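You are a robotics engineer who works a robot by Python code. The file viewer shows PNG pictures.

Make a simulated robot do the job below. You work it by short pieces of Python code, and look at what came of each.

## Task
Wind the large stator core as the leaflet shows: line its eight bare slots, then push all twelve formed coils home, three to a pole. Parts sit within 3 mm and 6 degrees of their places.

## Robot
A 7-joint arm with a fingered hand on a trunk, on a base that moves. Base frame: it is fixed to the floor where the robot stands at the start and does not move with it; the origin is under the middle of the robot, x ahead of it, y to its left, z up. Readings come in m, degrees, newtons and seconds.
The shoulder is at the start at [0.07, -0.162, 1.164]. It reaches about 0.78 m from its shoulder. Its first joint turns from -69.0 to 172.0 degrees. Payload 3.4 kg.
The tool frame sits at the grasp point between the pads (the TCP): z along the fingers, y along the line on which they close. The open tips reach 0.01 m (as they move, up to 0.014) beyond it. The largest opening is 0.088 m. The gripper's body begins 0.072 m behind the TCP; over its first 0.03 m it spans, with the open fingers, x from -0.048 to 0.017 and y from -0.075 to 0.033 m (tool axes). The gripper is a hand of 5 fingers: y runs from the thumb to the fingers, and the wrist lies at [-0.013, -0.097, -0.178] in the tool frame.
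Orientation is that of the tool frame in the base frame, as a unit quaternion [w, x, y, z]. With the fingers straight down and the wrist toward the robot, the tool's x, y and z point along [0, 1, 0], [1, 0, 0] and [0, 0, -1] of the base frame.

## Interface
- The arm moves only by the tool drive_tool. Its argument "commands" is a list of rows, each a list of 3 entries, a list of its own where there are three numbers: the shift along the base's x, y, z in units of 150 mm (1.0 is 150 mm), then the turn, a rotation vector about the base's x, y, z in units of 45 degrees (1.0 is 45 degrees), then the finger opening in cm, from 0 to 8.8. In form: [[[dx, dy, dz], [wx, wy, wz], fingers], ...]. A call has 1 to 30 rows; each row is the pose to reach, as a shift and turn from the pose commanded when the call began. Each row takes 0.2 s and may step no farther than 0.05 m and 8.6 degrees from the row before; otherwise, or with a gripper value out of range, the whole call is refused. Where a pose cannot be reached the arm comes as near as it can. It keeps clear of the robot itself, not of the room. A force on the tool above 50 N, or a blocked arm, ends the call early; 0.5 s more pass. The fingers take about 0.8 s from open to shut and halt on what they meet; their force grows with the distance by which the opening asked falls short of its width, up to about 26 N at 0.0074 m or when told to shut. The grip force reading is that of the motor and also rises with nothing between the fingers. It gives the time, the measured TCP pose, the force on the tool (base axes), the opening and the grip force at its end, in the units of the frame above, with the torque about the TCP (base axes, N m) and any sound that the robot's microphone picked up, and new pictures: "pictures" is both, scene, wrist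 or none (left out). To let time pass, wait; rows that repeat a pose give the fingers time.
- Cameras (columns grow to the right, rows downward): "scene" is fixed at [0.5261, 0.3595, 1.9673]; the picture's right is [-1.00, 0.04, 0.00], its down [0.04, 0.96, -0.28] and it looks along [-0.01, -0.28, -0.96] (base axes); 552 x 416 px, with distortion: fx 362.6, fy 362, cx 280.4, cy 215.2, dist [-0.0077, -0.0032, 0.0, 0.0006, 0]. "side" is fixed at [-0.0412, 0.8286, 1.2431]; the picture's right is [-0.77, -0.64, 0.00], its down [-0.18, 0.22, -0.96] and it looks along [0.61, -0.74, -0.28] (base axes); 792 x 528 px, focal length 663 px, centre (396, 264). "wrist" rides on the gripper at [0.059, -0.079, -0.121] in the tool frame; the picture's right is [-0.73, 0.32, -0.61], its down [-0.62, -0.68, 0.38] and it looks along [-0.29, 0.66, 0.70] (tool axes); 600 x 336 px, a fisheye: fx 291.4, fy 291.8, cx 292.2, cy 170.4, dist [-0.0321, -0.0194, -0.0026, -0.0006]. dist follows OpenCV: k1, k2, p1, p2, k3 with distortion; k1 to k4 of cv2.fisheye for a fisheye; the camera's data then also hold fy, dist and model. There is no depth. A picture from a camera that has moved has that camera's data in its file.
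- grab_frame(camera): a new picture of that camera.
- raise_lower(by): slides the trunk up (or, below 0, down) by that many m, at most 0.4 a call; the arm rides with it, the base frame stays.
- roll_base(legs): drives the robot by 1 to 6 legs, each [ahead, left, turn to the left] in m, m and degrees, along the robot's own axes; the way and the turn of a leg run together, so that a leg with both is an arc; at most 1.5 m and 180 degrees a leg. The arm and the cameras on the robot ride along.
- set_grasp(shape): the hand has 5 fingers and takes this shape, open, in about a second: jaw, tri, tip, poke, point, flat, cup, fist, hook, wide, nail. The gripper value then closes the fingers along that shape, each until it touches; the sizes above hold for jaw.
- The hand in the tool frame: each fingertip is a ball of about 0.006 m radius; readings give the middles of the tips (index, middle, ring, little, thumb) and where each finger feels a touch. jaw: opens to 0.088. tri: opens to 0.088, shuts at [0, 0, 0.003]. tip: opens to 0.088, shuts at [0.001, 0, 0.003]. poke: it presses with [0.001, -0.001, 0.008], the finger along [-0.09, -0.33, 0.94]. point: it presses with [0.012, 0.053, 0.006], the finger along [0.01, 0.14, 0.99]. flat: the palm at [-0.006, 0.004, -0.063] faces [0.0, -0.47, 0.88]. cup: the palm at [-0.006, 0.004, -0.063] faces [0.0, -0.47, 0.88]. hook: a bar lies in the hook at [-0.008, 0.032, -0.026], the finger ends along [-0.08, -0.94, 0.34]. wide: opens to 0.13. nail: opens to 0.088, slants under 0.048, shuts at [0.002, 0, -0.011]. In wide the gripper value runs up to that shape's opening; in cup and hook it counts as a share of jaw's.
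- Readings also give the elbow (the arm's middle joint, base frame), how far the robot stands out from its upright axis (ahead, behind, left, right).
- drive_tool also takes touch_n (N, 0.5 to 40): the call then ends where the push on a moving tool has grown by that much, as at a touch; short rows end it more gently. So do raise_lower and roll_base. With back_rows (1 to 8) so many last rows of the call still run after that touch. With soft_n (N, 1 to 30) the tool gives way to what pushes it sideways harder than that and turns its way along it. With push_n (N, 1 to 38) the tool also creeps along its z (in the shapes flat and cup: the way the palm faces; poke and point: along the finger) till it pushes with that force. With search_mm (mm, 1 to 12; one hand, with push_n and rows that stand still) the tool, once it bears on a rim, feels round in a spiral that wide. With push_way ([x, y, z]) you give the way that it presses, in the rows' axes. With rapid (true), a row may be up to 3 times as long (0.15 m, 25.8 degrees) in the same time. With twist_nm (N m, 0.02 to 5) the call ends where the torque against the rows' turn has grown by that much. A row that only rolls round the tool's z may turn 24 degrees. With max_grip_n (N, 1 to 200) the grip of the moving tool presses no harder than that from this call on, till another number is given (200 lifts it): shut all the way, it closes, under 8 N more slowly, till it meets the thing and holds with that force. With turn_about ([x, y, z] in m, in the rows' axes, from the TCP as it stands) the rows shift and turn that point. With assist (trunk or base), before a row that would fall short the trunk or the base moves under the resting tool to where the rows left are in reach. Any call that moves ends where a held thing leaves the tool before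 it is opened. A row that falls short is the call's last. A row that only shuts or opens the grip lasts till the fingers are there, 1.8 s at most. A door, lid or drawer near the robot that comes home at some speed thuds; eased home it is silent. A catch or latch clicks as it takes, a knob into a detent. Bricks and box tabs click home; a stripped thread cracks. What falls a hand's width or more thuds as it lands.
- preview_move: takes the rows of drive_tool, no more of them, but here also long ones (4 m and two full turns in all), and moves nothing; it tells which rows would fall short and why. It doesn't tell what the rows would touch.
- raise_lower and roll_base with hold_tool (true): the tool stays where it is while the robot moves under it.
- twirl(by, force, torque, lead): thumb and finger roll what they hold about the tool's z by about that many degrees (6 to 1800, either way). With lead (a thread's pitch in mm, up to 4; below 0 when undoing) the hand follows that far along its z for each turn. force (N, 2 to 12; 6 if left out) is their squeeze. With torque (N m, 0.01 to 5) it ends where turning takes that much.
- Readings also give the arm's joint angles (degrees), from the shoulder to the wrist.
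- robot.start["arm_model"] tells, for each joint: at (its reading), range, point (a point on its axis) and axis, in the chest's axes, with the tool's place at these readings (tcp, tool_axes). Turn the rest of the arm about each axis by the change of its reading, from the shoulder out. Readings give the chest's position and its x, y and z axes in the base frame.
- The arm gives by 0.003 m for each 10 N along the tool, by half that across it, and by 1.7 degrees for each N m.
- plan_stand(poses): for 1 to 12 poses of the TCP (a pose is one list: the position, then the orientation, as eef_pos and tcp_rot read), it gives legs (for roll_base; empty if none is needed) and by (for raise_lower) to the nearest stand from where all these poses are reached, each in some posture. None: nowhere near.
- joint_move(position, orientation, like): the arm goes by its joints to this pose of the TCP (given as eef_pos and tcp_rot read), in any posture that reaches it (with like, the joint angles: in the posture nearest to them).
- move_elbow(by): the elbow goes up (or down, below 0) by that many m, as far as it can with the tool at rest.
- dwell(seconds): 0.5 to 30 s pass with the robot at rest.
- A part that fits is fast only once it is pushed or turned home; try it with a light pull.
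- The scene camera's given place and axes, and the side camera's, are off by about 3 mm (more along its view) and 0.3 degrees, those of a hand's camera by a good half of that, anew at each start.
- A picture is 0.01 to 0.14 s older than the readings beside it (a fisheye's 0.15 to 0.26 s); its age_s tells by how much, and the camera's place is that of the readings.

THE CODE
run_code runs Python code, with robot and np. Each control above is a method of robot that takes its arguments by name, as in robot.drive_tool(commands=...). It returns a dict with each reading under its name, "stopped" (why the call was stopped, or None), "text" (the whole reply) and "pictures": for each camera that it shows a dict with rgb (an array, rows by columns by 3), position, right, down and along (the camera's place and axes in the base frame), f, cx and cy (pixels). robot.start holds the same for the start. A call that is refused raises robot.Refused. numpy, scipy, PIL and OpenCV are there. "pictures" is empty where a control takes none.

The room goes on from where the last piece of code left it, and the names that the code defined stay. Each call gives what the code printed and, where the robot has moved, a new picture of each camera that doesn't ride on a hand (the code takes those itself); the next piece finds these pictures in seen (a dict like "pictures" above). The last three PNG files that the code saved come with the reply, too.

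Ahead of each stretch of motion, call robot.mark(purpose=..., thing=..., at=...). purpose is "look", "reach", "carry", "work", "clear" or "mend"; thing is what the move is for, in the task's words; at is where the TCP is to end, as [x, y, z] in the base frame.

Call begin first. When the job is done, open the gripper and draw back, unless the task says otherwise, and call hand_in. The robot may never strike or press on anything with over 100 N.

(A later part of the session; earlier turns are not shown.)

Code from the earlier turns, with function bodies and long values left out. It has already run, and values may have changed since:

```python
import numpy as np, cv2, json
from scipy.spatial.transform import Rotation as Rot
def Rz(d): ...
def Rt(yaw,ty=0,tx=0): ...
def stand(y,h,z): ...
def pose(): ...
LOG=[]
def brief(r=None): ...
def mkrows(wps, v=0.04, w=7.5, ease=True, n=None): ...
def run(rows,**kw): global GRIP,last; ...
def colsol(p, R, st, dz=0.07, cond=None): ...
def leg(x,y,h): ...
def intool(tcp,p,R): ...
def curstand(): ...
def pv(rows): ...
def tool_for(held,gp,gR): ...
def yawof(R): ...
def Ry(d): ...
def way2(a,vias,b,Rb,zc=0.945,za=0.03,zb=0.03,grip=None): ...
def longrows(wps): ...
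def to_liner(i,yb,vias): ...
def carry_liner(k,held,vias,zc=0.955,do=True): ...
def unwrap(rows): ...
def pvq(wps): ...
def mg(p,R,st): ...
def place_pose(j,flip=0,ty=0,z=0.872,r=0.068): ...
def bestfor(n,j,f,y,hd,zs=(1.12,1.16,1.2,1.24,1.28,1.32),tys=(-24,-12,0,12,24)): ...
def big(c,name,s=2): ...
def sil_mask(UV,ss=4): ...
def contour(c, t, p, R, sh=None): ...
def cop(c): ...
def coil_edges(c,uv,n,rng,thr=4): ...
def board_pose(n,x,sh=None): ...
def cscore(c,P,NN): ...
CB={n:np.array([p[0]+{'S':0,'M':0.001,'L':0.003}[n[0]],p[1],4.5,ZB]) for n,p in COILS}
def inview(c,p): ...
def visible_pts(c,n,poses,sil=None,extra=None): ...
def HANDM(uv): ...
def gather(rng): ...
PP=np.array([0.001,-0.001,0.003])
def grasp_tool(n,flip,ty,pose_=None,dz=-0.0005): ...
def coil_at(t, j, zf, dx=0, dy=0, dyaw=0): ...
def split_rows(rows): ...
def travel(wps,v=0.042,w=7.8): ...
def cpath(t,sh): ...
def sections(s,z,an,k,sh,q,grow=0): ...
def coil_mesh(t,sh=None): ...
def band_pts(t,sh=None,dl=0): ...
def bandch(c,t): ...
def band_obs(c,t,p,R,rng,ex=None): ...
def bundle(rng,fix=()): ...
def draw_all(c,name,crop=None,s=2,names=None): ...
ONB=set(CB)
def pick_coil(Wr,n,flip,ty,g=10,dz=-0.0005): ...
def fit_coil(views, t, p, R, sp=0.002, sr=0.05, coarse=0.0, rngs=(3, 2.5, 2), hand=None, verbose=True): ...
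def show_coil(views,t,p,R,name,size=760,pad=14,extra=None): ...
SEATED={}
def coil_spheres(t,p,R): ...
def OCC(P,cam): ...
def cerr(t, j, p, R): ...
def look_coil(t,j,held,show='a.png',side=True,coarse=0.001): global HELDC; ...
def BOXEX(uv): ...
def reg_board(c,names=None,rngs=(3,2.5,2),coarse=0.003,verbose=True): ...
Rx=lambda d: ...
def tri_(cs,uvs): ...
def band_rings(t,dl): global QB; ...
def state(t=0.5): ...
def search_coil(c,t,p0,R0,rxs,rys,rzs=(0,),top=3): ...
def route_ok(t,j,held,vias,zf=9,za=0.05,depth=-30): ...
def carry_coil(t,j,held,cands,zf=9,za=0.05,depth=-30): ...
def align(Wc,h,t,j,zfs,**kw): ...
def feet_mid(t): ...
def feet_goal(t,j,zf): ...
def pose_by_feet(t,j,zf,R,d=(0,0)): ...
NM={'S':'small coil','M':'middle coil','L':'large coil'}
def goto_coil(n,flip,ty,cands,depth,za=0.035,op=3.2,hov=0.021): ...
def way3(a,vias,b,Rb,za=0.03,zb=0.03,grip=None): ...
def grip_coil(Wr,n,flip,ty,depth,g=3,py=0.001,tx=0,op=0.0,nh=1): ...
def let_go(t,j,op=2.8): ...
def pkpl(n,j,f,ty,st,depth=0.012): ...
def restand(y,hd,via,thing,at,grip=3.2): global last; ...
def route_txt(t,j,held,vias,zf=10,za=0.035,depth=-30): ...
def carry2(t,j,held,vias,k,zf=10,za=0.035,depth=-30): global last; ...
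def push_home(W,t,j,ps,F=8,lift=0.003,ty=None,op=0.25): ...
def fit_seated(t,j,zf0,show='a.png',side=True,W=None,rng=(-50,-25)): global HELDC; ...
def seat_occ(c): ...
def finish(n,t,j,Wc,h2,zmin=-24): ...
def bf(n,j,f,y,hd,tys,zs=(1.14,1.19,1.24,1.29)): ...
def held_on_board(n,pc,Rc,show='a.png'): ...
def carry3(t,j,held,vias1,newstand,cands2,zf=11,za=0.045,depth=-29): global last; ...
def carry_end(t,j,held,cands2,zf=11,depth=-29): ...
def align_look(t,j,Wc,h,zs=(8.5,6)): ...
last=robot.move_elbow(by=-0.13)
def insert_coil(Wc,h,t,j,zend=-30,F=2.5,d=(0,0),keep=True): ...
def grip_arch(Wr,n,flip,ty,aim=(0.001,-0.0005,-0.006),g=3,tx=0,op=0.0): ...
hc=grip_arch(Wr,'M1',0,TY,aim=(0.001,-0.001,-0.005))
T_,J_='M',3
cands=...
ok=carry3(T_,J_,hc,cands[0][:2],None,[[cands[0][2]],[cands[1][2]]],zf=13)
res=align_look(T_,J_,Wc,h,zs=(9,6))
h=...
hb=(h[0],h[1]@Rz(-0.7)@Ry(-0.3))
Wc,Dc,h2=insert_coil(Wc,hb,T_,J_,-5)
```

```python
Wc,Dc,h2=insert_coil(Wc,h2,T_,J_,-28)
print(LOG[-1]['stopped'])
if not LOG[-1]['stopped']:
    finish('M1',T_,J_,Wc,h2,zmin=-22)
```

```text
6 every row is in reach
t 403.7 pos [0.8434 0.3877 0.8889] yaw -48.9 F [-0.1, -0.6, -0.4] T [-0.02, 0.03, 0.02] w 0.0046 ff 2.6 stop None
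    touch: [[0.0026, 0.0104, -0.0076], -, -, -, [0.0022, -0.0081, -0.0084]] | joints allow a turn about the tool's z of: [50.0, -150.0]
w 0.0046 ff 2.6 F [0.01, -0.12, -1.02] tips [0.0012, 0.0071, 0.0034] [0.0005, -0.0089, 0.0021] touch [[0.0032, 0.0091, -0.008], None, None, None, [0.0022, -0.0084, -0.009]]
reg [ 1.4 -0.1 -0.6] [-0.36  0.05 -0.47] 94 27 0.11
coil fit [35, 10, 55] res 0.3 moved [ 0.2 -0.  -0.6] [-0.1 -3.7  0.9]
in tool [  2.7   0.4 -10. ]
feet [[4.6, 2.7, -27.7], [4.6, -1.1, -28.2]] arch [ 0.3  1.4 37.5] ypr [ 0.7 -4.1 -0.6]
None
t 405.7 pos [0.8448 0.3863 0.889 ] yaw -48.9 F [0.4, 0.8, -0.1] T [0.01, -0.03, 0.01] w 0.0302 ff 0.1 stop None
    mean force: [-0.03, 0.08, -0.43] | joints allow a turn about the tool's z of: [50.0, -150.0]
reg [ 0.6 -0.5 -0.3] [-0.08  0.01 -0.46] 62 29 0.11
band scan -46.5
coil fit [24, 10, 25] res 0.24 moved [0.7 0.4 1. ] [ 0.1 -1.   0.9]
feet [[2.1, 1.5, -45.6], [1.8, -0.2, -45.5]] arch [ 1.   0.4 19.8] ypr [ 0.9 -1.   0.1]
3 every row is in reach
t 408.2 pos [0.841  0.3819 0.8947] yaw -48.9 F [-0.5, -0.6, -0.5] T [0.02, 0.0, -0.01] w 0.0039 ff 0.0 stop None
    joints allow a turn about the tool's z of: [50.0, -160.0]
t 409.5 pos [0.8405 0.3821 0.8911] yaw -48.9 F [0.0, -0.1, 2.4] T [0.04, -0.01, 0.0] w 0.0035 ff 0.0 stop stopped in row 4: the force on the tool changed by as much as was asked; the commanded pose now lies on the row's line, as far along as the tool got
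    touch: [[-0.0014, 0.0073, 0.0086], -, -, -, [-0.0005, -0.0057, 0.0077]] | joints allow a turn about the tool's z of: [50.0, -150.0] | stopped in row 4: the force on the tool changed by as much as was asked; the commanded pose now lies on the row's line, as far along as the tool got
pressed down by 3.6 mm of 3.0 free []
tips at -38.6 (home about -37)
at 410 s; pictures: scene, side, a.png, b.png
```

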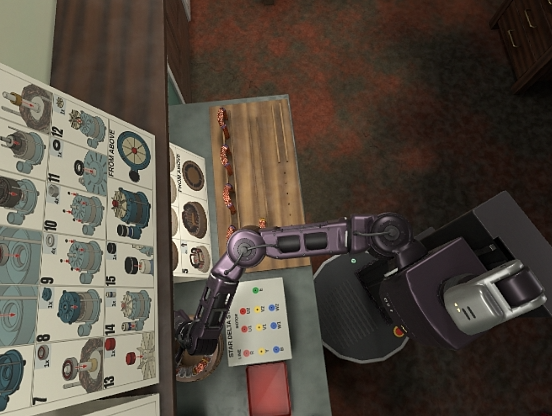

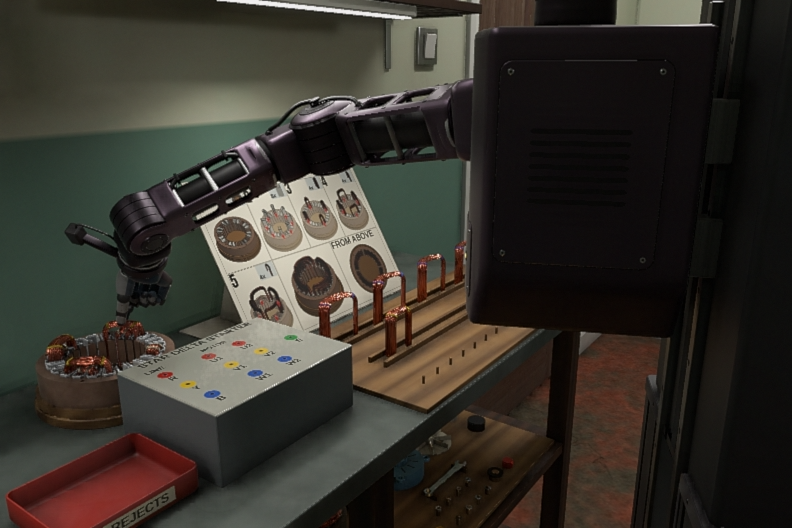

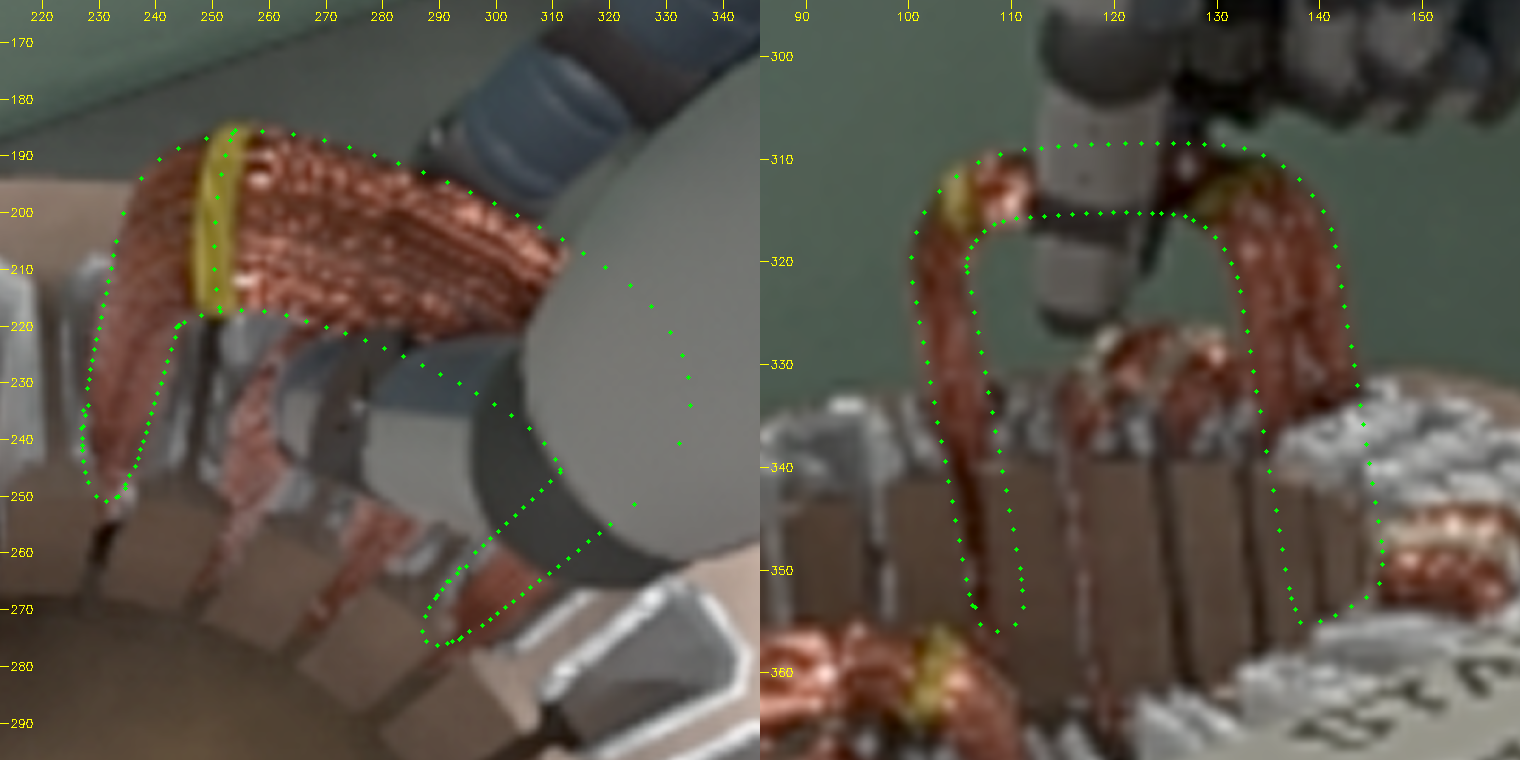

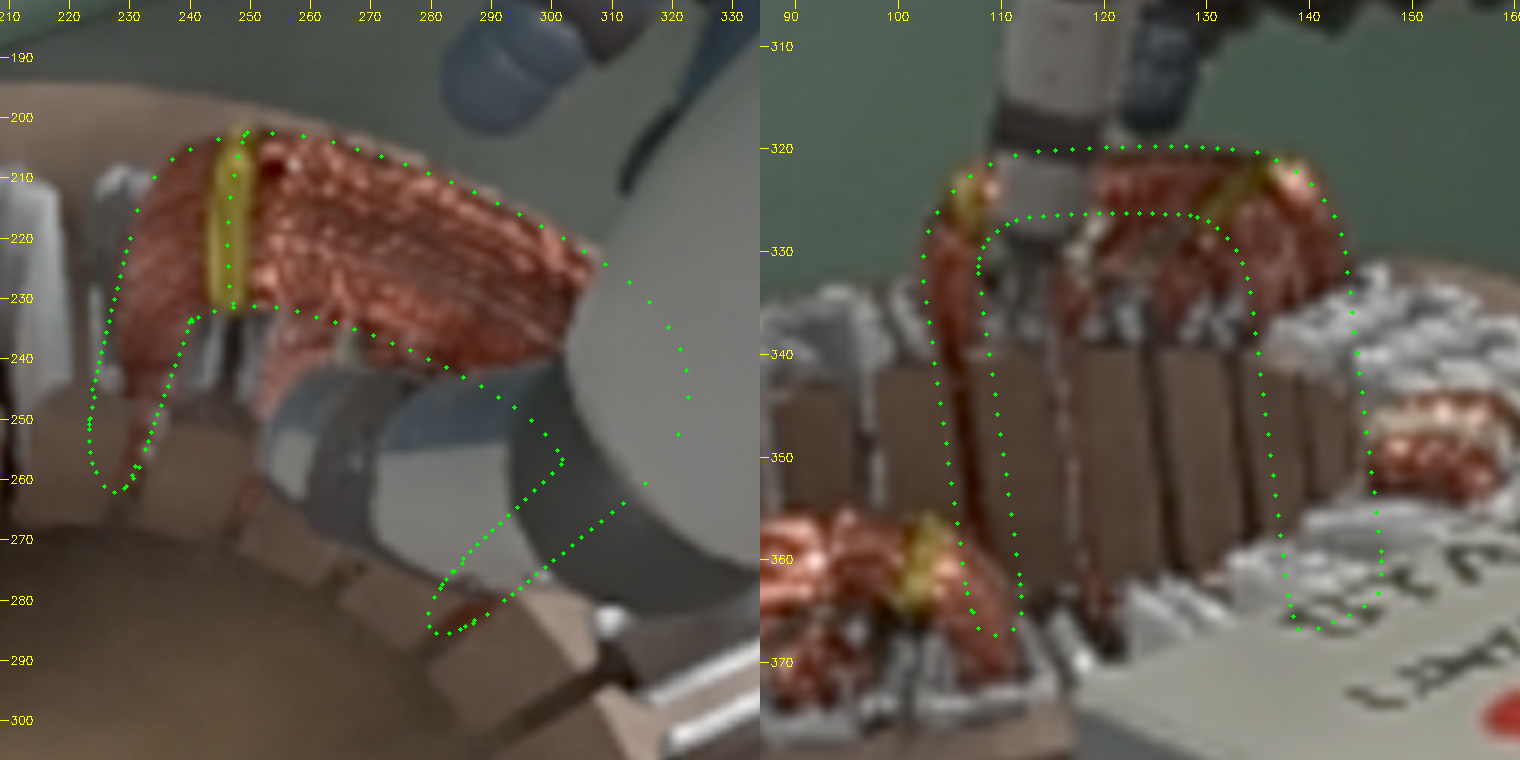

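```python
import inspect
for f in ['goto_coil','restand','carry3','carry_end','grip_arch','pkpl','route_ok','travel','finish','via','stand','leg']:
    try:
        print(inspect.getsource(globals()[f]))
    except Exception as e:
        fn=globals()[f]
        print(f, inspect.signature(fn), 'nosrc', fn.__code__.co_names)
print(SEATED.keys(), ONB)
print(curstand())
```

```text
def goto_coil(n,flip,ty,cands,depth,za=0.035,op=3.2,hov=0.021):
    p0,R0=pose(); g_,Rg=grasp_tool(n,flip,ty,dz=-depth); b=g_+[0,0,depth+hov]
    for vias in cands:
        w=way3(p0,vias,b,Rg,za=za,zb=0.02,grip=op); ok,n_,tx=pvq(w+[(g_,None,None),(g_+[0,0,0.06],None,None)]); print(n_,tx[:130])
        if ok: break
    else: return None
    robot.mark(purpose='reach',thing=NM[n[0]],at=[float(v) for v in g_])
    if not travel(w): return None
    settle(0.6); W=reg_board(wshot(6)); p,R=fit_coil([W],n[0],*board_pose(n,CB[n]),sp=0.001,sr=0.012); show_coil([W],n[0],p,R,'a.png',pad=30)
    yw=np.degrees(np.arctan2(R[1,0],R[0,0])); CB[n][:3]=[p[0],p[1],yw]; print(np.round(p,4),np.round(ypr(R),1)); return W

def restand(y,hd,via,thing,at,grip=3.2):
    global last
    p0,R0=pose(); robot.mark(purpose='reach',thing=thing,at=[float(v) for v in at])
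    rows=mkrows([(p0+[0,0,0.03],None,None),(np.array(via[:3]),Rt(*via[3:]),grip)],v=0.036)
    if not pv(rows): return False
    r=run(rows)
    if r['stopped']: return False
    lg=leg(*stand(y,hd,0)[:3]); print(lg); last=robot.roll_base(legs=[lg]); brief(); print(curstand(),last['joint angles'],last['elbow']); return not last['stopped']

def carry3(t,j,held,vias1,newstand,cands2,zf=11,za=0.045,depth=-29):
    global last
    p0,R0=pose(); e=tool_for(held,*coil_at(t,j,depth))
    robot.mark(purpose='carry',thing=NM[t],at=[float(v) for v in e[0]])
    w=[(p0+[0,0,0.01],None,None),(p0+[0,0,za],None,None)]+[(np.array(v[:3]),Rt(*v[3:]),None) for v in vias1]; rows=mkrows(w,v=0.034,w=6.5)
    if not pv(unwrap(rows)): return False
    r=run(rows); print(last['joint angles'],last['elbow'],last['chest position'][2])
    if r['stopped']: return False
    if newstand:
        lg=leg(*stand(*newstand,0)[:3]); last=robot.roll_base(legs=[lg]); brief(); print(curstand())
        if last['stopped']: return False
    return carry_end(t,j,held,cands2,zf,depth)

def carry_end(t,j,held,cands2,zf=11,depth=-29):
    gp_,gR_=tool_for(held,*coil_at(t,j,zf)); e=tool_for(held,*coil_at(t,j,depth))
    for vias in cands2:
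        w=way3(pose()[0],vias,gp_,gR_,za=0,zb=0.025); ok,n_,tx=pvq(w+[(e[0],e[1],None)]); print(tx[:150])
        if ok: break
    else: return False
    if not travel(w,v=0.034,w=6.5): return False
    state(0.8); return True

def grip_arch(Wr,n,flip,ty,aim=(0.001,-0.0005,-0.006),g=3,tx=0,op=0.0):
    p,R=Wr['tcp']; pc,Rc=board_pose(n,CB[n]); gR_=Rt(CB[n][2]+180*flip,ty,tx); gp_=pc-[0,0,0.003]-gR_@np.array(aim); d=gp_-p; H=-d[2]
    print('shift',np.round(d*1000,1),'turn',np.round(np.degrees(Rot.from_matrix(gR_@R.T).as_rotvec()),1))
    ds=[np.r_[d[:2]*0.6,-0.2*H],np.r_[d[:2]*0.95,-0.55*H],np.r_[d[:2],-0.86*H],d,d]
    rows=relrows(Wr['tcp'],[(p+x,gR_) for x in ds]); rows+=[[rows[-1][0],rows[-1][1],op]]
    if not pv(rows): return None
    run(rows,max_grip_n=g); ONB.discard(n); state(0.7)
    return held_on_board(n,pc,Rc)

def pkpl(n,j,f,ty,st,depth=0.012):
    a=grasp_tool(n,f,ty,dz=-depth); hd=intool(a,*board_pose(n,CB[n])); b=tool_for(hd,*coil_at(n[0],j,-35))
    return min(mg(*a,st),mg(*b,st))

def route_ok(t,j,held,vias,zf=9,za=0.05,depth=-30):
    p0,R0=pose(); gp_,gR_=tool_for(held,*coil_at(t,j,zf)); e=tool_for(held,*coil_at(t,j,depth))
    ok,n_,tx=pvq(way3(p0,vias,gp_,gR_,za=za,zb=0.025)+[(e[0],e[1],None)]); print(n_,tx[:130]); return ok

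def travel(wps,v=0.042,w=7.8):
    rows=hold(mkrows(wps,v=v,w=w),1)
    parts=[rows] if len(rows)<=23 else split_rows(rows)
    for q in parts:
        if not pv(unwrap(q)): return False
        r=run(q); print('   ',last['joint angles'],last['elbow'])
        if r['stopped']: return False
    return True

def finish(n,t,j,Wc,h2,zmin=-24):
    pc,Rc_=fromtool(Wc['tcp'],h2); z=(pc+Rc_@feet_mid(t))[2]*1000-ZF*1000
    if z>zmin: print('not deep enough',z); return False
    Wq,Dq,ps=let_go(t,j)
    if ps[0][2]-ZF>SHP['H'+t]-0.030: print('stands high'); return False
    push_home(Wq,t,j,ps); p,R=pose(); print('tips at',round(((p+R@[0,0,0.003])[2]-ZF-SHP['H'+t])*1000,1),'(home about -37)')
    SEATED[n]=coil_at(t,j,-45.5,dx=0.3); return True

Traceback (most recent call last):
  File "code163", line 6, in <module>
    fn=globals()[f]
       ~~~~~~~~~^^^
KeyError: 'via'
at 410 s; pictures: none, as the robot has not moved
```

```python
print(SEATED.keys(), ONB)
print(curstand()); print(last['joint angles'],last['elbow'],last['chest position'])
```

```text
dict_keys(['S0', 'S1', 'S2', 'S3', 'M2', 'M3', 'M1']) {'L3', 'L0', 'L1', 'L2', 'M0'}
(np.float64(0.1485), np.float64(0.3062), np.float64(28.1), 1.1952)
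[82.9, 32.9, -108.1, 70.0, 47.6, -72.4, 138.1] [0.5927, 0.1954, 1.1559] [0.1512, 0.305, 1.1952]
at 410 s; pictures: none, as the robot has not moved
```

```python
import time
t0=time.time()
for y in (0.28,0.31,0.34):
    for hd in (62,68,74,80):
        print(y,hd,bf('M0',2,1,y,hd,(6,12,18,24),zs=(1.14,1.19,1.24)),bf('L0',2,1,y,hd,(12,18,24,30),zs=(1.14,1.19,1.24)))
print(time.time()-t0)
```

```text
0.28 62 ('M0', 2, 28, 18, 1.24) ('L0', 2, 11, 24, 1.14)
0.28 68 ('M0', 2, 29, 18, 1.24) ('L0', 2, 13, 30, 1.14)
0.28 74 ('M0', 2, 24, 6, 1.19) ('L0', 2, 15, 30, 1.14)
0.28 80 ('M0', 2, 29, 24, 1.24) ('L0', 2, 17, 30, 1.19)
0.31 62 ('M0', 2, 29, 18, 1.24) ('L0', 2, 12, 30, 1.14)
0.31 68 ('M0', 2, 30, 18, 1.24) ('L0', 2, 14, 30, 1.14)
0.31 74 ('M0', 2, 31, 24, 1.24) ('L0', 2, 16, 30, 1.14)
0.31 80 ('M0', 2, 25, 24, 1.19) ('L0', 2, 19, 30, 1.19)
0.34 62 ('M0', 2, 30, 24, 1.24) ('L0', 2, 13, 30, 1.14)
0.34 68 ('M0', 2, 32, 24, 1.24) ('L0', 2, 16, 30, 1.14)
0.34 74 ('M0', 2, 33, 24, 1.24) ('L0', 2, 19, 30, 1.19)
0.34 80 ('M0', 2, 26, 24, 1.19) ('L0', 2, 18, 30, 1.19)
3.360626697540283
at 410 s; pictures: none, as the robot has not moved
```

```python
t0=time.time()
for n in ('L0','L1','L2','L3'):
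    for y in (0.22,0.28,0.34,0.40):
        print(n,y,[bf(n,2,1,y,hd,(-6,0,6,12),zs=(1.09,1.14,1.19,1.24))[2:] for hd in (50,62,74,86)])
print(time.time()-t0)
```

```text
L0 0.22 [(9, 6, 1.19), (9, 0, 1.19), (9, 12, 1.14), (11, 12, 1.19)]
L0 0.28 [(10, 12, 1.19), (11, 12, 1.19), (11, 12, 1.19), (10, 12, 1.24)]
L0 0.34 [(10, 12, 1.19), (10, 12, 1.24), (10, 12, 1.24), (5, 12, 1.24)]
L0 0.4 [(8, 12, 1.19), (9, 12, 1.24), (8, 12, 1.24), (-1, 12, 1.24)]
L1 0.22 [(7, 12, 1.19), (8, 12, 1.19), (10, 12, 1.24), (1, 12, 1.24)]
L1 0.28 [(7, 12, 1.19), (7, 12, 1.19), (4, 12, 1.24), (-1, 12, 1.24)]
L1 0.34 [(1, 12, 1.19), (-1, 12, 1.24), (-1, 12, 1.24), (-1, 12, 1.24)]
L1 0.4 [(-1, 12, 1.24), (-1, 12, 1.24), (-1, 12, 1.24), (-1, 12, 1.24)]
L2 0.22 [(-1, 12, 1.24), (-1, 12, 1.24), (-1, 12, 1.24), (-1, 12, 1.24)]
L2 0.28 [(-1, 12, 1.24), (-1, 12, 1.24), (-1, 12, 1.24), (-1, 12, 1.24)]
L2 0.34 [(-1, 12, 1.24), (-1, 12, 1.24), (-1, 12, 1.24), (-1, 12, 1.24)]
L2 0.4 [(-1, 12, 1.24), (-1, 12, 1.24), (-1, 12, 1.24), (-1, 12, 1.24)]
L3 0.22 [(-1, 12, 1.24), (-1, 12, 1.24), (-1, 12, 1.24), (-1, 12, 1.24)]
L3 0.28 [(-1, 12, 1.24), (-1, 12, 1.24), (-1, 12, 1.24), (-1, 12, 1.24)]
L3 0.34 [(-1, 12, 1.24), (-1, 12, 1.24), (-1, 12, 1.24), (-1, 12, 1.24)]
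L3 0.4 [(-1, 12, 1.24), (-1, 12, 1.24), (-1, 12, 1.24), (-1, 12, 1.24)]
10.19826340675354
at 410 s; pictures: none, as the robot has not moved
```

```python
print(bf('M0',2,1,0.30,64,(6,10),zs=(1.14,1.19,1.24)),bf('L0',2,1,0.30,64,(6,10,12),zs=(1.14,1.19,1.24)))
p0,R0=pose(); g_,Rg=grasp_tool('M0',1,8,dz=-0.012)
robot.mark(purpose='reach',thing=NM['M'],at=[float(v) for v in g_])
rows=mkrows([(p0+[0,0,0.03],None,None),(np.array([0.80,0.34,0.95]),Rt(-48,16),2.0),(np.array([0.72,0.22,0.955]),Rt(-55,8),3.2)],v=0.036)
if pv(rows):
    r=run(rows); print(last['joint angles'],last['elbow'])
    if not r['stopped']:
        lg=leg(*stand(0.30,64,0)[:3]); print(lg)
        last=robot.roll_base(legs=[lg],hold_tool=True); brief(); print(curstand(),last['joint angles'],last['elbow'])
```

```text
('M0', 2, 29, 10, 1.24) ('L0', 2, 11, 10, 1.19)
8 every row is in reach
t 412.3 pos [0.7232 0.2201 0.9535] yaw -54.9 F [0.2, -0.3, 0.6] T [-0.02, -0.02, 0.02] w 0.0312 ff 0.0 stop None
    joints allow a turn about the tool's z of: [20.0, -90.0]
[118.6, 54.2, -143.3, 113.0, 63.4, -80.9, 147.1] [0.5613, 0.0734, 1.2698]
[-0.0045093047463686765, -0.00440346566994458, 35.9]
t 413.4 pos [0.7222 0.2223 0.9542] yaw -55.0 F [-1.3, 0.2, 0.0] T [-0.01, 0.01, -0.05] w 0.0312 ff 0.1 stop None
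    cut short: leg 1
(np.float64(0.1506), np.float64(0.305), np.float64(30.2), 1.1947) [121.1, 57.0, -145.9, 114.3, 63.2, -81.3, 147.5] [0.5619, 0.0716, 1.2688]
at 413 s; pictures: scene, side
```

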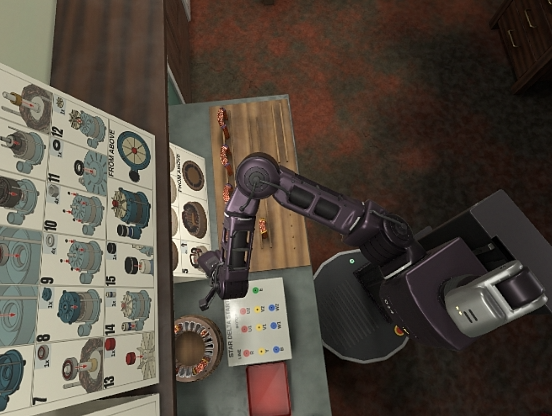

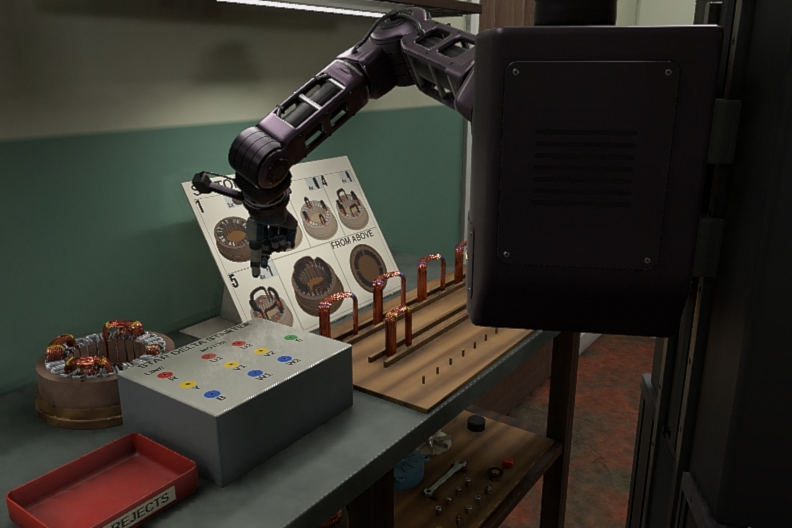

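```python
print(last['text'])
print([j['range'] for j in robot.start['arm_model']['joints']] if 'joints' in robot.start['arm_model'] else robot.start['arm_model'])
for n,ty in (('M0',8),('L0',10)):
    a=grasp_tool(n,1,ty,dz=-0.012); hd=intool(a,*board_pose(n,CB[n])); b=tool_for(hd,*coil_at(n[0],2,-35))
    for nm,x in (('pick',a),('place',b)):
        s=colsol(*x,stand(0.30,64,1.19))
        o=np.argsort(-s[2])[:40:5]
        print(n,nm)
        for i in o: print('  ',np.round(s[0][i]),np.round(s[1][i],2),round(s[2][i]))
```

```text
time_s: 413.4
eef_pos: [0.7222, 0.2223, 0.9542]
tcp_rot: [-0.023, 0.951, 0.3, 0.066]
wrist_force: [-1.3, 0.2, 0.0]
wrist_torque: [-0.01, 0.01, -0.05]
gripper_width: 0.0312
finger_force: 0.1
shape: tip
fingertips: [[-0.0001, 0.0215, 0.0038], [-0.0072, -0.0029, -0.0397], [-0.0211, -0.0059, -0.0477], [-0.0305, -0.0078, -0.0526], [-0.0002, -0.0221, 0.0018]]
joint angles: [121.1, 57.0, -145.9, 114.3, 63.2, -81.3, 147.5]
elbow: [0.5619, 0.0716, 1.2688]
trunk travel left (down, up): [-0.682, 0.258]
robot x, y, heading: [0.1506, 0.305, 30.2]
stands out: [0.503, 0.261, 0.261, 0.491]
chest position: [0.1508, 0.3059, 1.1947]
chest axes: [[0.8634, 0.5046, -0.0006], [-0.5046, 0.8634, 0.0021], [0.0016, -0.0015, 1.0]]
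cut short: leg 1
{'at': [132.72, 18.7, -107.03, 127.48, 84.95, -74.65, 108.76], 'range': [[-66.0, 170.0], [-23.0, 147.0], [-147.0, 147.0], [2.0, 144.0], [-164.0, 164.0], [-81.0, 81.0], [-172.0, 172.0]], 'point': [[0.0693, -0.094, 0.0001], [0.0693, -0.1605, 0.0002], [0.1338, -0.1902, 0.0598], [0.2963, -0.2336, 0.1987], [0.3121, -0.1488, 0.1799], [0.2967, 0.0134, 0.1093], [0.3299, 0.0134, 0.0655]], 'axis': [[0.0, -1.0, 0.001], [0.6788, -0.0007, -0.7343], [0.6955, -0.3201, 0.6433], [-0.5801, 0.2781, 0.7656], [-0.0868, 0.9135, -0.3976], [0.7557, 0.3204, 0.5712], [0.603, -0.0002, -0.7977]], 'slides': [False, False, False, False, False, False, False], 'tcp': [0.3939, 0.026, -0.0683], 'tool_axes': [[0.0012, 1.0, 0.0007], [1.0, -0.0012, 0.0015], [0.0015, 0.0007, -1.0]]}
M0 pick
   [117.  49. 104. 106.  34.  56. -59.] [0.62 0.33 1.27] 25
   [117.  49. 104. 106.  34.  56. -59.] [0.62 0.33 1.27] 25
   [117.  49. 104. 106.  34.  56. -59.] [0.62 0.33 1.27] 22
   [ -1. 126. -90. 106. -28.  53.  -4.] [0.56 0.18 1.35] 21
   [ 108.   47.  105.  106. -139.  -60.  115.] [0.62 0.35 1.24] 20
   [ 108.   47.  105.  106. -139.  -60.  115.] [0.62 0.35 1.24] 19
   [-21. 126. -85. 106. -10.  49. -20.] [0.59 0.23 1.34] 16
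   [ 24. 127. -97. 106. -47.  64.  12.] [0.53 0.11 1.34] 13
M0 place
   [ 60. 110. -84. 107.  82. -29.  30.] [0.56 0.1  1.23] 37
   [  86.  110. -100.  107.   78.  -39.   27.] [0.56 0.09 1.19] 29
   [  28.  113.  -65.  107.  -93.   15. -146.] [0.57 0.13 1.28] 24
   [  86.  110. -100.  107.   78.  -39.   27.] [0.56 0.09 1.19] 19
   [-47.  61.  55. 107.  69. -62.  19.] [0.54 0.09 1.09] 18
   [-47.  61.  55. 107.  69. -62.  19.] [0.54 0.09 1.09] 17
   [  94.  111. -105.  107. -103.   42. -154.] [0.56 0.09 1.18] 16
   [126.  30. 122. 107. 108.  56.  59.] [0.58 0.41 1.33] 13
L0 pick
   [-21. 121. -69.  84. -18.  69.  -6.] [0.6  0.22 1.32] 11
   [159.  59. 111.  84. -18.  69.  -6.] [0.6  0.22 1.32] 11
   [-21. 121. -69.  84. -18.  69.  -6.] [0.6  0.22 1.32] 11
   [159.  59. 111.  84. -18.  69.  -6.] [0.6  0.22 1.32] 10
   [116.  49. 111.  84.  25.  71. -39.] [0.62 0.34 1.26] 9
   [116.  49. 111.  84.  25.  71. -39.] [0.62 0.34 1.26] 9
   [116.  49. 111.  84.  25.  71. -39.] [0.62 0.34 1.26] 8
   [-12. 120. -70.  84. -26.  72.  -0.] [0.59 0.2  1.31] 6
L0 place
   [ 70. 110. -89. 106.  86. -33.  25.] [0.56 0.09 1.22] 36
   [ 54. 111. -79. 106.  90. -27.  26.] [0.56 0.1  1.24] 35
   [  3. 121. -55. 106.  22.   4. 109.] [0.58 0.18 1.33] 25
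   [128.  31. 121. 106. 105.  56.  62.] [0.58 0.4  1.33] 19
   [  62.  110.  -84.  106.  -92.   30. -154.] [0.56 0.1  1.23] 17
   [-46.  61.  57. 106.  72. -63.  17.] [0.54 0.1  1.09] 17
   [-46.  61.  57. 106.  72. -63.  17.] [0.54 0.1  1.09] 16
   [-46.  61.  57. 106.  72. -63.  17.] [0.54 0.1  1.09] 15
at 413 s; pictures: none, as the robot has not moved
```

```python
def br(Q): return (Q[:,2]<20)&(Q[:,5]<0)&(Q[:,4]>-20)
def mgb(p,R,st,cond=br):
    a=colsol(p,R,st,cond=cond)
    return -1 if a is None else int(a[2].max())
def two(n,j,f,ty,st):
    a=grasp_tool(n,f,ty,dz=-0.012); hd=intool(a,*board_pose(n,CB[n])); b=tool_for(hd,*coil_at(n[0],j,-30))
    return mgb(*a,st),mgb(*b,st)
for n in ('M0','L0'):
  for y in (0.22,0.30,0.38,0.46,0.54):
    print(n,y,[max(((min(two(n,2,1,ty,stand(y,hd,z))),ty,z) for ty in (-12,0,12) for z in (1.09,1.19,1.29))) for hd in (30,45,60,75,90)])
```

```text
M0 0.22 [(9, -12, 1.19), (17, 12, 1.19), (19, 12, 1.19), (16, 12, 1.19), (6, 12, 1.19)]
M0 0.3 [(9, 12, 1.19), (15, 12, 1.19), (16, 12, 1.29), (9, -12, 1.19), (1, 12, 1.09)]
M0 0.38 [(9, 12, 1.19), (8, 12, 1.19), (10, 0, 1.19), (10, 12, 1.09), (-1, 12, 1.29)]
M0 0.46 [(9, 0, 1.19), (10, 0, 1.19), (11, 12, 1.19), (6, 12, 1.09), (-1, 12, 1.29)]
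M0 0.54 [(5, 12, 1.19), (12, 12, 1.19), (3, 12, 1.09), (-1, 12, 1.29), (-1, 12, 1.29)]
L0 0.22 [(0, 0, 1.29), (4, 12, 1.19), (4, 12, 1.19), (6, 12, 1.19), (1, 12, 1.19)]
L0 0.3 [(-1, 12, 1.29), (4, 12, 1.19), (5, 12, 1.29), (3, 0, 1.19), (-1, 12, 1.29)]
L0 0.38 [(-1, 12, 1.29), (0, 0, 1.19), (3, 0, 1.29), (5, 12, 1.19), (-1, 12, 1.29)]
L0 0.46 [(-1, 12, 1.29), (1, 12, 1.19), (2, 12, 1.19), (-1, 12, 1.29), (-1, 12, 1.29)]
L0 0.54 [(-1, 12, 1.29), (-1, 12, 1.29), (-1, 12, 1.29), (-1, 12, 1.29), (-1, 12, 1.29)]
at 413 s; pictures: none, as the robot has not moved
```

```python
def pk(n,f,ty,st): return mgb(*grasp_tool(n,f,ty,dz=-0.012),st)
for n in ('M0','L0','L1','L2','L3'):
  for y in (0.0,0.1,0.2,0.3):
    print(n,y,[max(((pk(n,1,ty,stand(y,hd,z)),ty,z) for ty in (-24,-12,0,12) for z in (1.09,1.19,1.29))) for hd in (15,30,45,60,75)])
```

```text
M0 0.0 [(18, -24, 1.29), (23, -24, 1.29), (24, -24, 1.29), (21, -24, 1.19), (21, -12, 1.19)]
M0 0.1 [(14, -12, 1.29), (16, -12, 1.29), (18, -12, 1.19), (21, 0, 1.19), (21, 12, 1.19)]
M0 0.2 [(9, -12, 1.29), (8, -12, 1.29), (17, 12, 1.19), (21, 12, 1.19), (17, 12, 1.19)]
M0 0.3 [(3, 0, 1.29), (9, 12, 1.19), (15, 12, 1.19), (16, 12, 1.29), (9, -12, 1.19)]
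L0 0.0 [(-1, 12, 1.29), (4, -24, 1.29), (10, -24, 1.29), (9, -24, 1.29), (7, -24, 1.19)]
L0 0.1 [(-1, 12, 1.29), (2, -24, 1.29), (4, -24, 1.29), (3, -24, 1.19), (4, -12, 1.19)]
L0 0.2 [(-1, 12, 1.29), (2, -12, 1.29), (4, 0, 1.19), (5, 0, 1.19), (7, 12, 1.19)]
L0 0.3 [(-1, 12, 1.29), (-1, 12, 1.29), (4, 12, 1.19), (5, 12, 1.29), (3, 0, 1.19)]
L1 0.0 [(-1, 12, 1.29), (-1, 12, 1.29), (0, -12, 1.19), (-1, 12, 1.29), (1, -12, 1.19)]
L1 0.1 [(-1, 12, 1.29), (-1, 12, 1.29), (2, 0, 1.19), (2, 0, 1.19), (4, 12, 1.19)]
L1 0.2 [(-1, 12, 1.29), (-1, 12, 1.29), (1, 12, 1.19), (3, 0, 1.19), (1, 12, 1.19)]
L1 0.3 [(-1, 12, 1.29), (-1, 12, 1.29), (2, 12, 1.19), (3, 12, 1.19), (-1, 12, 1.29)]
L2 0.0 [(-1, 12, 1.29), (-1, 12, 1.29), (-1, 12, 1.29), (-1, 12, 1.29), (1, 12, 1.19)]
L2 0.1 [(-1, 12, 1.29), (-1, 12, 1.29), (0, 0, 1.19), (1, 0, 1.29), (3, 12, 1.19)]
L2 0.2 [(-1, 12, 1.29), (-1, 12, 1.29), (-1, 12, 1.29), (-1, 12, 1.29), (-1, 12, 1.29)]
L2 0.3 [(-1, 12, 1.29), (-1, 12, 1.29), (-1, 12, 1.29), (-1, 12, 1.29), (-1, 12, 1.29)]
L3 0.0 [(-1, 12, 1.29), (-1, 12, 1.29), (-1, 12, 1.29), (-1, 12, 1.29), (-1, 12, 1.29)]
L3 0.1 [(-1, 12, 1.29), (-1, 12, 1.29), (-1, 12, 1.29), (-1, 12, 1.29), (-1, 12, 1.29)]
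L3 0.2 [(-1, 12, 1.29), (-1, 12, 1.29), (-1, 12, 1.29), (-1, 12, 1.29), (-1, 12, 1.29)]
L3 0.3 [(-1, 12, 1.29), (-1, 12, 1.29), (-1, 12, 1.29), (-1, 12, 1.29), (-1, 12, 1.29)]
at 413 s; pictures: none, as the robot has not moved
```

```python
for n in ('M0','L0'):
  for y in (0.38,0.46,0.54,0.62,0.70):
    out=[]
    for hd in (30,45,60,75,90):
        r_=[(two(n,2,0,ty,stand(y,hd,z)),ty,z) for ty in (0,12,24) for z in (1.09,1.19,1.29)]
        a=max(r_,key=lambda x:min(x[0])); b=max(r_,key=lambda x:x[0][1])
        out.append((min(a[0]),a[1],a[2],'pl',b[0][1],b[1]))
    print(n,y,out)
print(sorted(set((tuple(np.round(L_["robot x, y, heading"],1)) for L_ in LOG if "robot x, y, heading" in L_))))
```

```text
M0 0.38 [(-1, 0, 1.09, 'pl', -1, 0), (-1, 0, 1.09, 'pl', -1, 0), (-1, 0, 1.09, 'pl', -1, 0), (-1, 0, 1.09, 'pl', 4, 12), (-1, 0, 1.09, 'pl', 8, 12)]
M0 0.46 [(-1, 0, 1.09, 'pl', -1, 0), (-1, 0, 1.09, 'pl', -1, 0), (-1, 0, 1.09, 'pl', 2, 12), (-1, 0, 1.09, 'pl', 10, 12), (-1, 0, 1.09, 'pl', 13, 12)]
M0 0.54 [(-1, 0, 1.09, 'pl', -1, 0), (-1, 0, 1.09, 'pl', -1, 0), (-1, 0, 1.09, 'pl', 7, 12), (-1, 0, 1.09, 'pl', 14, 12), (-1, 0, 1.09, 'pl', 14, 24)]
M0 0.62 [(-1, 0, 1.09, 'pl', -1, 0), (-1, 0, 1.09, 'pl', 4, 24), (-1, 0, 1.09, 'pl', 13, 12), (-1, 0, 1.09, 'pl', 16, 24), (-1, 0, 1.09, 'pl', 15, 24)]
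M0 0.7 [(-1, 0, 1.09, 'pl', 2, 24), (-1, 0, 1.09, 'pl', 11, 24), (-1, 0, 1.09, 'pl', 18, 24), (-1, 0, 1.09, 'pl', 19, 24), (-1, 0, 1.09, 'pl', 7, 24)]
L0 0.38 [(-1, 0, 1.09, 'pl', -1, 0), (-1, 0, 1.09, 'pl', -1, 0), (-1, 0, 1.09, 'pl', -1, 0), (-1, 0, 1.09, 'pl', 4, 12), (-1, 0, 1.09, 'pl', 8, 12)]
L0 0.46 [(-1, 0, 1.09, 'pl', -1, 0), (-1, 0, 1.09, 'pl', -1, 0), (2, 12, 1.19, 'pl', 3, 12), (-1, 0, 1.09, 'pl', 10, 12), (-1, 0, 1.09, 'pl', 12, 12)]
L0 0.54 [(-1, 0, 1.09, 'pl', -1, 0), (-1, 0, 1.09, 'pl', -1, 0), (8, 12, 1.19, 'pl', 9, 12), (-1, 0, 1.09, 'pl', 14, 12), (-1, 0, 1.09, 'pl', 14, 24)]
L0 0.62 [(-1, 0, 1.09, 'pl', -1, 0), (-1, 0, 1.09, 'pl', 4, 24), (-1, 0, 1.09, 'pl', 14, 12), (-1, 0, 1.09, 'pl', 16, 24), (-1, 0, 1.09, 'pl', 16, 24)]
L0 0.7 [(-1, 0, 1.09, 'pl', 1, 24), (-1, 0, 1.09, 'pl', 10, 24), (-1, 0, 1.09, 'pl', 17, 24), (-1, 0, 1.09, 'pl', 19, 24), (-1, 0, 1.09, 'pl', 7, 24)]
[(np.float64(0.0), np.float64(-0.0), np.float64(0.1)), (np.float64(0.1), np.float64(0.3), np.float64(28.1)), (np.float64(0.1), np.float64(0.4), np.float64(29.8)), (np.float64(0.2), np.float64(0.2), np.float64(27.7)), (np.float64(0.2), np.float64(0.3), np.float64(57.8))]
at 413 s; pictures: none, as the robot has not moved
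```

```python
def gtool(n,flip,ty,tx=0,depth=0.012):
    p,Rc=board_pose(n,CB[n]); R=Rt(CB[n][2]+180*flip,ty,tx); return p+[0,0,-depth]-R@PP,R
def pk2(n,ty,tx,st): return mgb(*gtool(n,1,ty,tx),st)
def pl2(n,ty,st):
    a=grasp_tool(n,1,ty,dz=-0.012); hd=intool(a,*board_pose(n,CB[n])); return mgb(*tool_for(hd,*coil_at(n[0],2,-30)),st)
for n,tx in (('M0',0),('M0',8),('L0',8),('L0',14)):
  for y in (0.20,0.25,0.30):
    print(n,tx,y,[max(((pk2(n,ty,tx,stand(y,hd,z)),pl2(n,ty,stand(y,hd,z)),ty,z) for ty in (-12,0,10) for z in (1.19,1.24,1.29))) for hd in (30,40,50,60)])
for n,tx,st in (('M0',0,stand(0.25,50,1.19)),('M0',8,stand(0.25,50,1.19)),('L0',10,stand(0.25,50,1.19)),('L0',14,stand(0.25,50,1.19))):
    s=colsol(*gtool(n,1,10,tx),st,cond=br)
    if s is None: continue
    print(n,tx)
    for i in np.argsort(-s[2])[:12:3]: print('  ',np.round(s[0][i]),np.round(s[1][i],2),round(s[2][i]))
```

```text
M0 0 0.2 [(8, 31, -12, 1.29), (17, 32, 0, 1.19), (20, 34, 0, 1.24), (23, 43, 10, 1.24)]
M0 0 0.25 [(10, 35, 0, 1.19), (17, 38, 10, 1.19), (21, 44, 10, 1.24), (22, 45, 10, 1.29)]
M0 0 0.3 [(10, 40, 10, 1.19), (14, 39, 10, 1.19), (17, 47, 10, 1.29), (14, 40, 10, 1.24)]
M0 8 0.2 [(15, 27, -12, 1.19), (22, 32, 0, 1.19), (28, 38, 0, 1.29), (27, 41, 0, 1.29)]
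M0 8 0.25 [(17, 35, 0, 1.19), (22, 36, 0, 1.24), (27, 49, 10, 1.29), (31, 45, 10, 1.29)]
M0 8 0.3 [(18, 40, 10, 1.19), (24, 45, 10, 1.24), (26, 47, 10, 1.29), (21, 45, 10, 1.29)]
L0 8 0.2 [(8, 30, -12, 1.29), (9, 31, 0, 1.19), (15, 35, 10, 1.19), (15, 38, 10, 1.19)]
L0 8 0.25 [(5, 32, -12, 1.29), (10, 31, 0, 1.19), (14, 36, 10, 1.19), (15, 40, 10, 1.24)]
L0 8 0.3 [(3, 41, 0, 1.29), (10, 37, 10, 1.19), (13, 42, 10, 1.24), (13, 44, 10, 1.29)]
L0 14 0.2 [(13, 30, -12, 1.29), (14, 31, 0, 1.19), (20, 33, 0, 1.24), (21, 38, 10, 1.19)]
L0 14 0.25 [(9, 32, -12, 1.29), (15, 31, 0, 1.19), (21, 42, 10, 1.24), (22, 40, 10, 1.24)]
L0 14 0.3 [(9, 33, 0, 1.19), (17, 37, 10, 1.19), (20, 42, 10, 1.24), (19, 44, 10, 1.29)]
M0 0
   [ -13.  125.  -49.  114.  137.  -61. -153.] [0.56 0.07 1.34] 18
   [ -13.  125.  -49.  114.  137.  -61. -153.] [0.56 0.07 1.34] 18
   [ -13.  125.  -49.  114.  137.  -61. -153.] [0.56 0.07 1.34] 15
   [ -13.  125.  -49.  114.  137.  -61. -153.] [0.56 0.07 1.34] 9
M0 8
   [   0.  124.  -56.  121.  125.  -57. -142.] [0.53 0.04 1.35] 22
   [   0.  124.  -56.  121.  125.  -57. -142.] [0.53 0.04 1.35] 22
   [   0.  124.  -56.  121.  125.  -57. -142.] [0.53 0.04 1.35] 21
   [  -8.  128.  -54.  121.  132.  -51. -148.] [0.54 0.07 1.36] 16
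L0 10
   [ -23.  125.  -33.   98.  140.  -64. -153.] [0.58 0.1  1.33] 16
   [ -23.  125.  -33.   98.  140.  -64. -153.] [0.58 0.1  1.33] 14
   [ -23.  125.  -33.   98.  140.  -64. -153.] [0.58 0.1  1.33] 6
L0 14
   [ -21.  126.  -36.  102.  138.  -59. -151.] [0.57 0.1  1.34] 20
   [ -21.  126.  -36.  102.  138.  -59. -151.] [0.57 0.1  1.34] 20
   [ -21.  126.  -36.  102.  138.  -59. -151.] [0.57 0.1  1.34] 17
   [ -21.  126.  -36.  102.  138.  -59. -151.] [0.57 0.1  1.34] 8
at 413 s; pictures: none, as the robot has not moved
```

```python
prev=None
for i,L_ in enumerate(LOG):
    if 'joint angles' not in L_: continue
    R=Rot.from_quat(np.roll(L_['tcp_rot'],-1)).as_matrix(); p=np.array(L_['eef_pos'])
    if prev is not None and np.linalg.norm(p-prev)<0.06: continue
    prev=p
    if L_['time_s']>150: print(i,L_['time_s'],np.round(L_['robot x, y, heading'],2),np.round(p,2),round(yawof(R)),np.round(L_['joint angles']).astype(int),np.round(L_['elbow'],2),round(L_['chest position'][2],2))
```

```text
56 154.7 [ 0.15  0.42 29.8 ] [ 0.5  -0.12  0.87] -85 [  62  124 -114   99   50  -49  120] [0.3  0.02 1.25] 1.18
58 159.5 [ 0.15  0.42 29.8 ] [ 0.48 -0.04  0.97] -55 [  53  144 -100  126   45  -40  100] [0.22 0.05 1.32] 1.18
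59 168.3 [ 0.15  0.26 57.8 ] [0.75 0.41 0.91] 109 [ 59  68 -66  55 -55  79 110] [0.63 0.19 1.13] 1.19
63 180.7 [ 0.15  0.26 57.8 ] [0.63 0.08 0.94] -39 [ 15 133 -85 140  28 -49 157] [0.5  0.06 1.37] 1.19
64 185.1 [ 0.15  0.26 57.8 ] [ 0.5  -0.19  0.89] -176 [  47  122 -138   77  136  -60  154] [ 0.49 -0.02  1.27] 1.19
66 190.6 [ 0.15  0.26 57.8 ] [ 0.52 -0.15  0.95] -149 [  29  132 -117   98  119  -53  149] [0.48 0.01 1.35] 1.19
67 192.7 [ 0.15  0.26 57.8 ] [ 0.5  -0.19  0.86] -179 [  67  124 -145   67  129  -70  154] [ 0.46 -0.04  1.22] 1.18
72 206.1 [ 0.15  0.26 57.8 ] [ 0.66 -0.    0.97] -61 [ 34 136 -97 126  46 -45 147] [0.46 0.01 1.37] 1.2
73 211.3 [ 0.15  0.26 57.8 ] [0.85 0.47 0.91] 36 [ 46  56 -28  52  75 -62   8] [0.61 0.22 1.09] 1.2
80 227.9 [ 0.15  0.26 57.8 ] [0.64 0.01 0.94] -70 [ 22 129 -90 126  55 -51 155] [0.51 0.04 1.36] 1.2
81 232.2 [ 0.15  0.26 57.8 ] [ 0.5  -0.25  0.89] -176 [  77  126 -147   55  117  -73  153] [ 0.45 -0.05  1.22] 1.21
83 240.6 [ 0.15  0.26 57.8 ] [ 0.66 -0.02  0.97] -66 [ 38 135 -98 123  52 -51 143] [ 0.46 -0.    1.36] 1.21
84 245.4 [ 0.15  0.26 57.8 ] [0.75 0.39 0.92] 39 [-24  97  -5 102  65 -29  54] [0.6  0.1  1.23] 1.21
90 257.6 [ 0.15  0.26 57.8 ] [0.7  0.36 0.96] 35 [  6 111 -42 122  40 -26  91] [0.58 0.08 1.31] 1.21
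91 262.3 [ 0.15  0.22 27.7 ] [ 0.51 -0.31  0.89] 4 [  67  110 -146   55   32   60   84] [ 0.34 -0.2   1.22] 1.21
93 271.6 [ 0.15  0.22 27.7 ] [0.69 0.12 0.96] 0 [-15 130 -21 126  21 -18 140] [ 0.47 -0.07  1.33] 1.15
94 277.1 [ 0.15  0.22 27.7 ] [0.84 0.38 0.92] -52 [  88   16 -112   51   65  -73  132] [0.59 0.2  1.17] 1.19
100 291.3 [ 0.15  0.22 27.7 ] [0.65 0.   0.95] 5 [ 109  109 -120  130   46  -63   54] [ 0.37 -0.19  1.16] 1.19
101 294.7 [ 0.15  0.22 27.7 ] [ 0.51 -0.36  0.89] 2 [  88  138 -118   91   69  -18  -13] [ 0.21 -0.19  1.18] 1.19
103 303.2 [ 0.15  0.22 27.7 ] [0.7  0.15 0.97] 80 [ 78  87 -90 121  68 -37 -19] [ 0.47 -0.14  1.18] 1.19
104 306.9 [ 0.15  0.22 27.7 ] [0.76 0.48 0.92] 125 [ 76  22 -84  49 114 -51 -93] [0.58 0.17 1.12] 1.2
110 322.7 [ 0.15  0.22 27.7 ] [ 0.59 -0.16  0.9 ] 5 [  81  126 -112  116   52  -30   32] [ 0.27 -0.2   1.21] 1.19
112 329.6 [ 0.15  0.22 27.7 ] [0.7  0.1  0.98] 22 [ 84  88 -93 124  50 -62  51] [ 0.47 -0.15  1.2 ] 1.2
113 334.6 [ 0.15  0.31 28.1 ] [0.85 0.47 0.93] 40 [ 82  25 -91  48  71 -50  15] [0.59 0.24 1.15] 1.2
120 352.4 [ 0.15  0.31 28.1 ] [ 0.6  -0.28  0.9 ] 5 [  57  114 -115   78   76    2    8] [ 0.34 -0.1   1.25] 1.2
122 360.9 [ 0.15  0.31 28.1 ] [0.71 0.16 0.98] 78 [-17 124 -28 114  64   9   2] [0.48 0.   1.35] 1.2
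123 368.1 [ 0.15  0.31 28.1 ] [0.76 0.48 0.93] 129 [ 69  32 -66  56 -76  67  84] [0.58 0.2  1.11] 1.2
130 385.6 [ 0.15  0.31 28.1 ] [ 0.58 -0.05  0.9 ] 5 [  79  123 -117   98  -29   27  136] [ 0.28 -0.11  1.21] 1.2
132 392.1 [ 0.15  0.31 28.1 ] [0.69 0.14 0.98] -5 [ -7 122 -37 122   5 -16 150] [ 0.45 -0.02  1.34] 1.2
133 396.6 [ 0.15  0.31 28.1 ] [0.84 0.39 0.93] -50 [ 82  35 -98  72  47 -79 132] [0.59 0.19 1.16] 1.2
140 412.3 [ 0.15  0.31 28.1 ] [0.72 0.22 0.95] -55 [ 119   54 -143  113   63  -81  147] [0.56 0.07 1.27] 1.2
at 413 s; pictures: none, as the robot has not moved
```

```python
def route_pick(n,ty,tx,vias,za=0,hov=0.021,depth=0.012,op=3.2):
    p0,R0=pose(); g_,Rg=gtool(n,1,ty,tx,depth); b=g_+[0,0,depth+hov]
    w=way3(p0,vias,b,Rg,za=za,zb=0.02,grip=op); return w,g_
V0=[(0.70,0.19,0.955,-10,8),(0.665,0.155,0.955,50,8),(0.625,0.12,0.955,110,8,3),(0.585,0.09,0.945,165,10,6)]
for ty,tx in ((10,8),(0,8),(10,0),(0,12)):
    w,g_=route_pick('M0',ty,tx,V0); print(ty,tx,pvq(w+[(g_,None,None),(g_+[0,0,0.06],None,None)]))
```

```text
10 8 (True, 30, 'every row is in reach')
0 8 (True, 30, 'every row is in reach')
10 0 (True, 30, 'every row is in reach')
0 12 (True, 30, 'every row is in reach')
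at 413 s; pictures: scene, side
```

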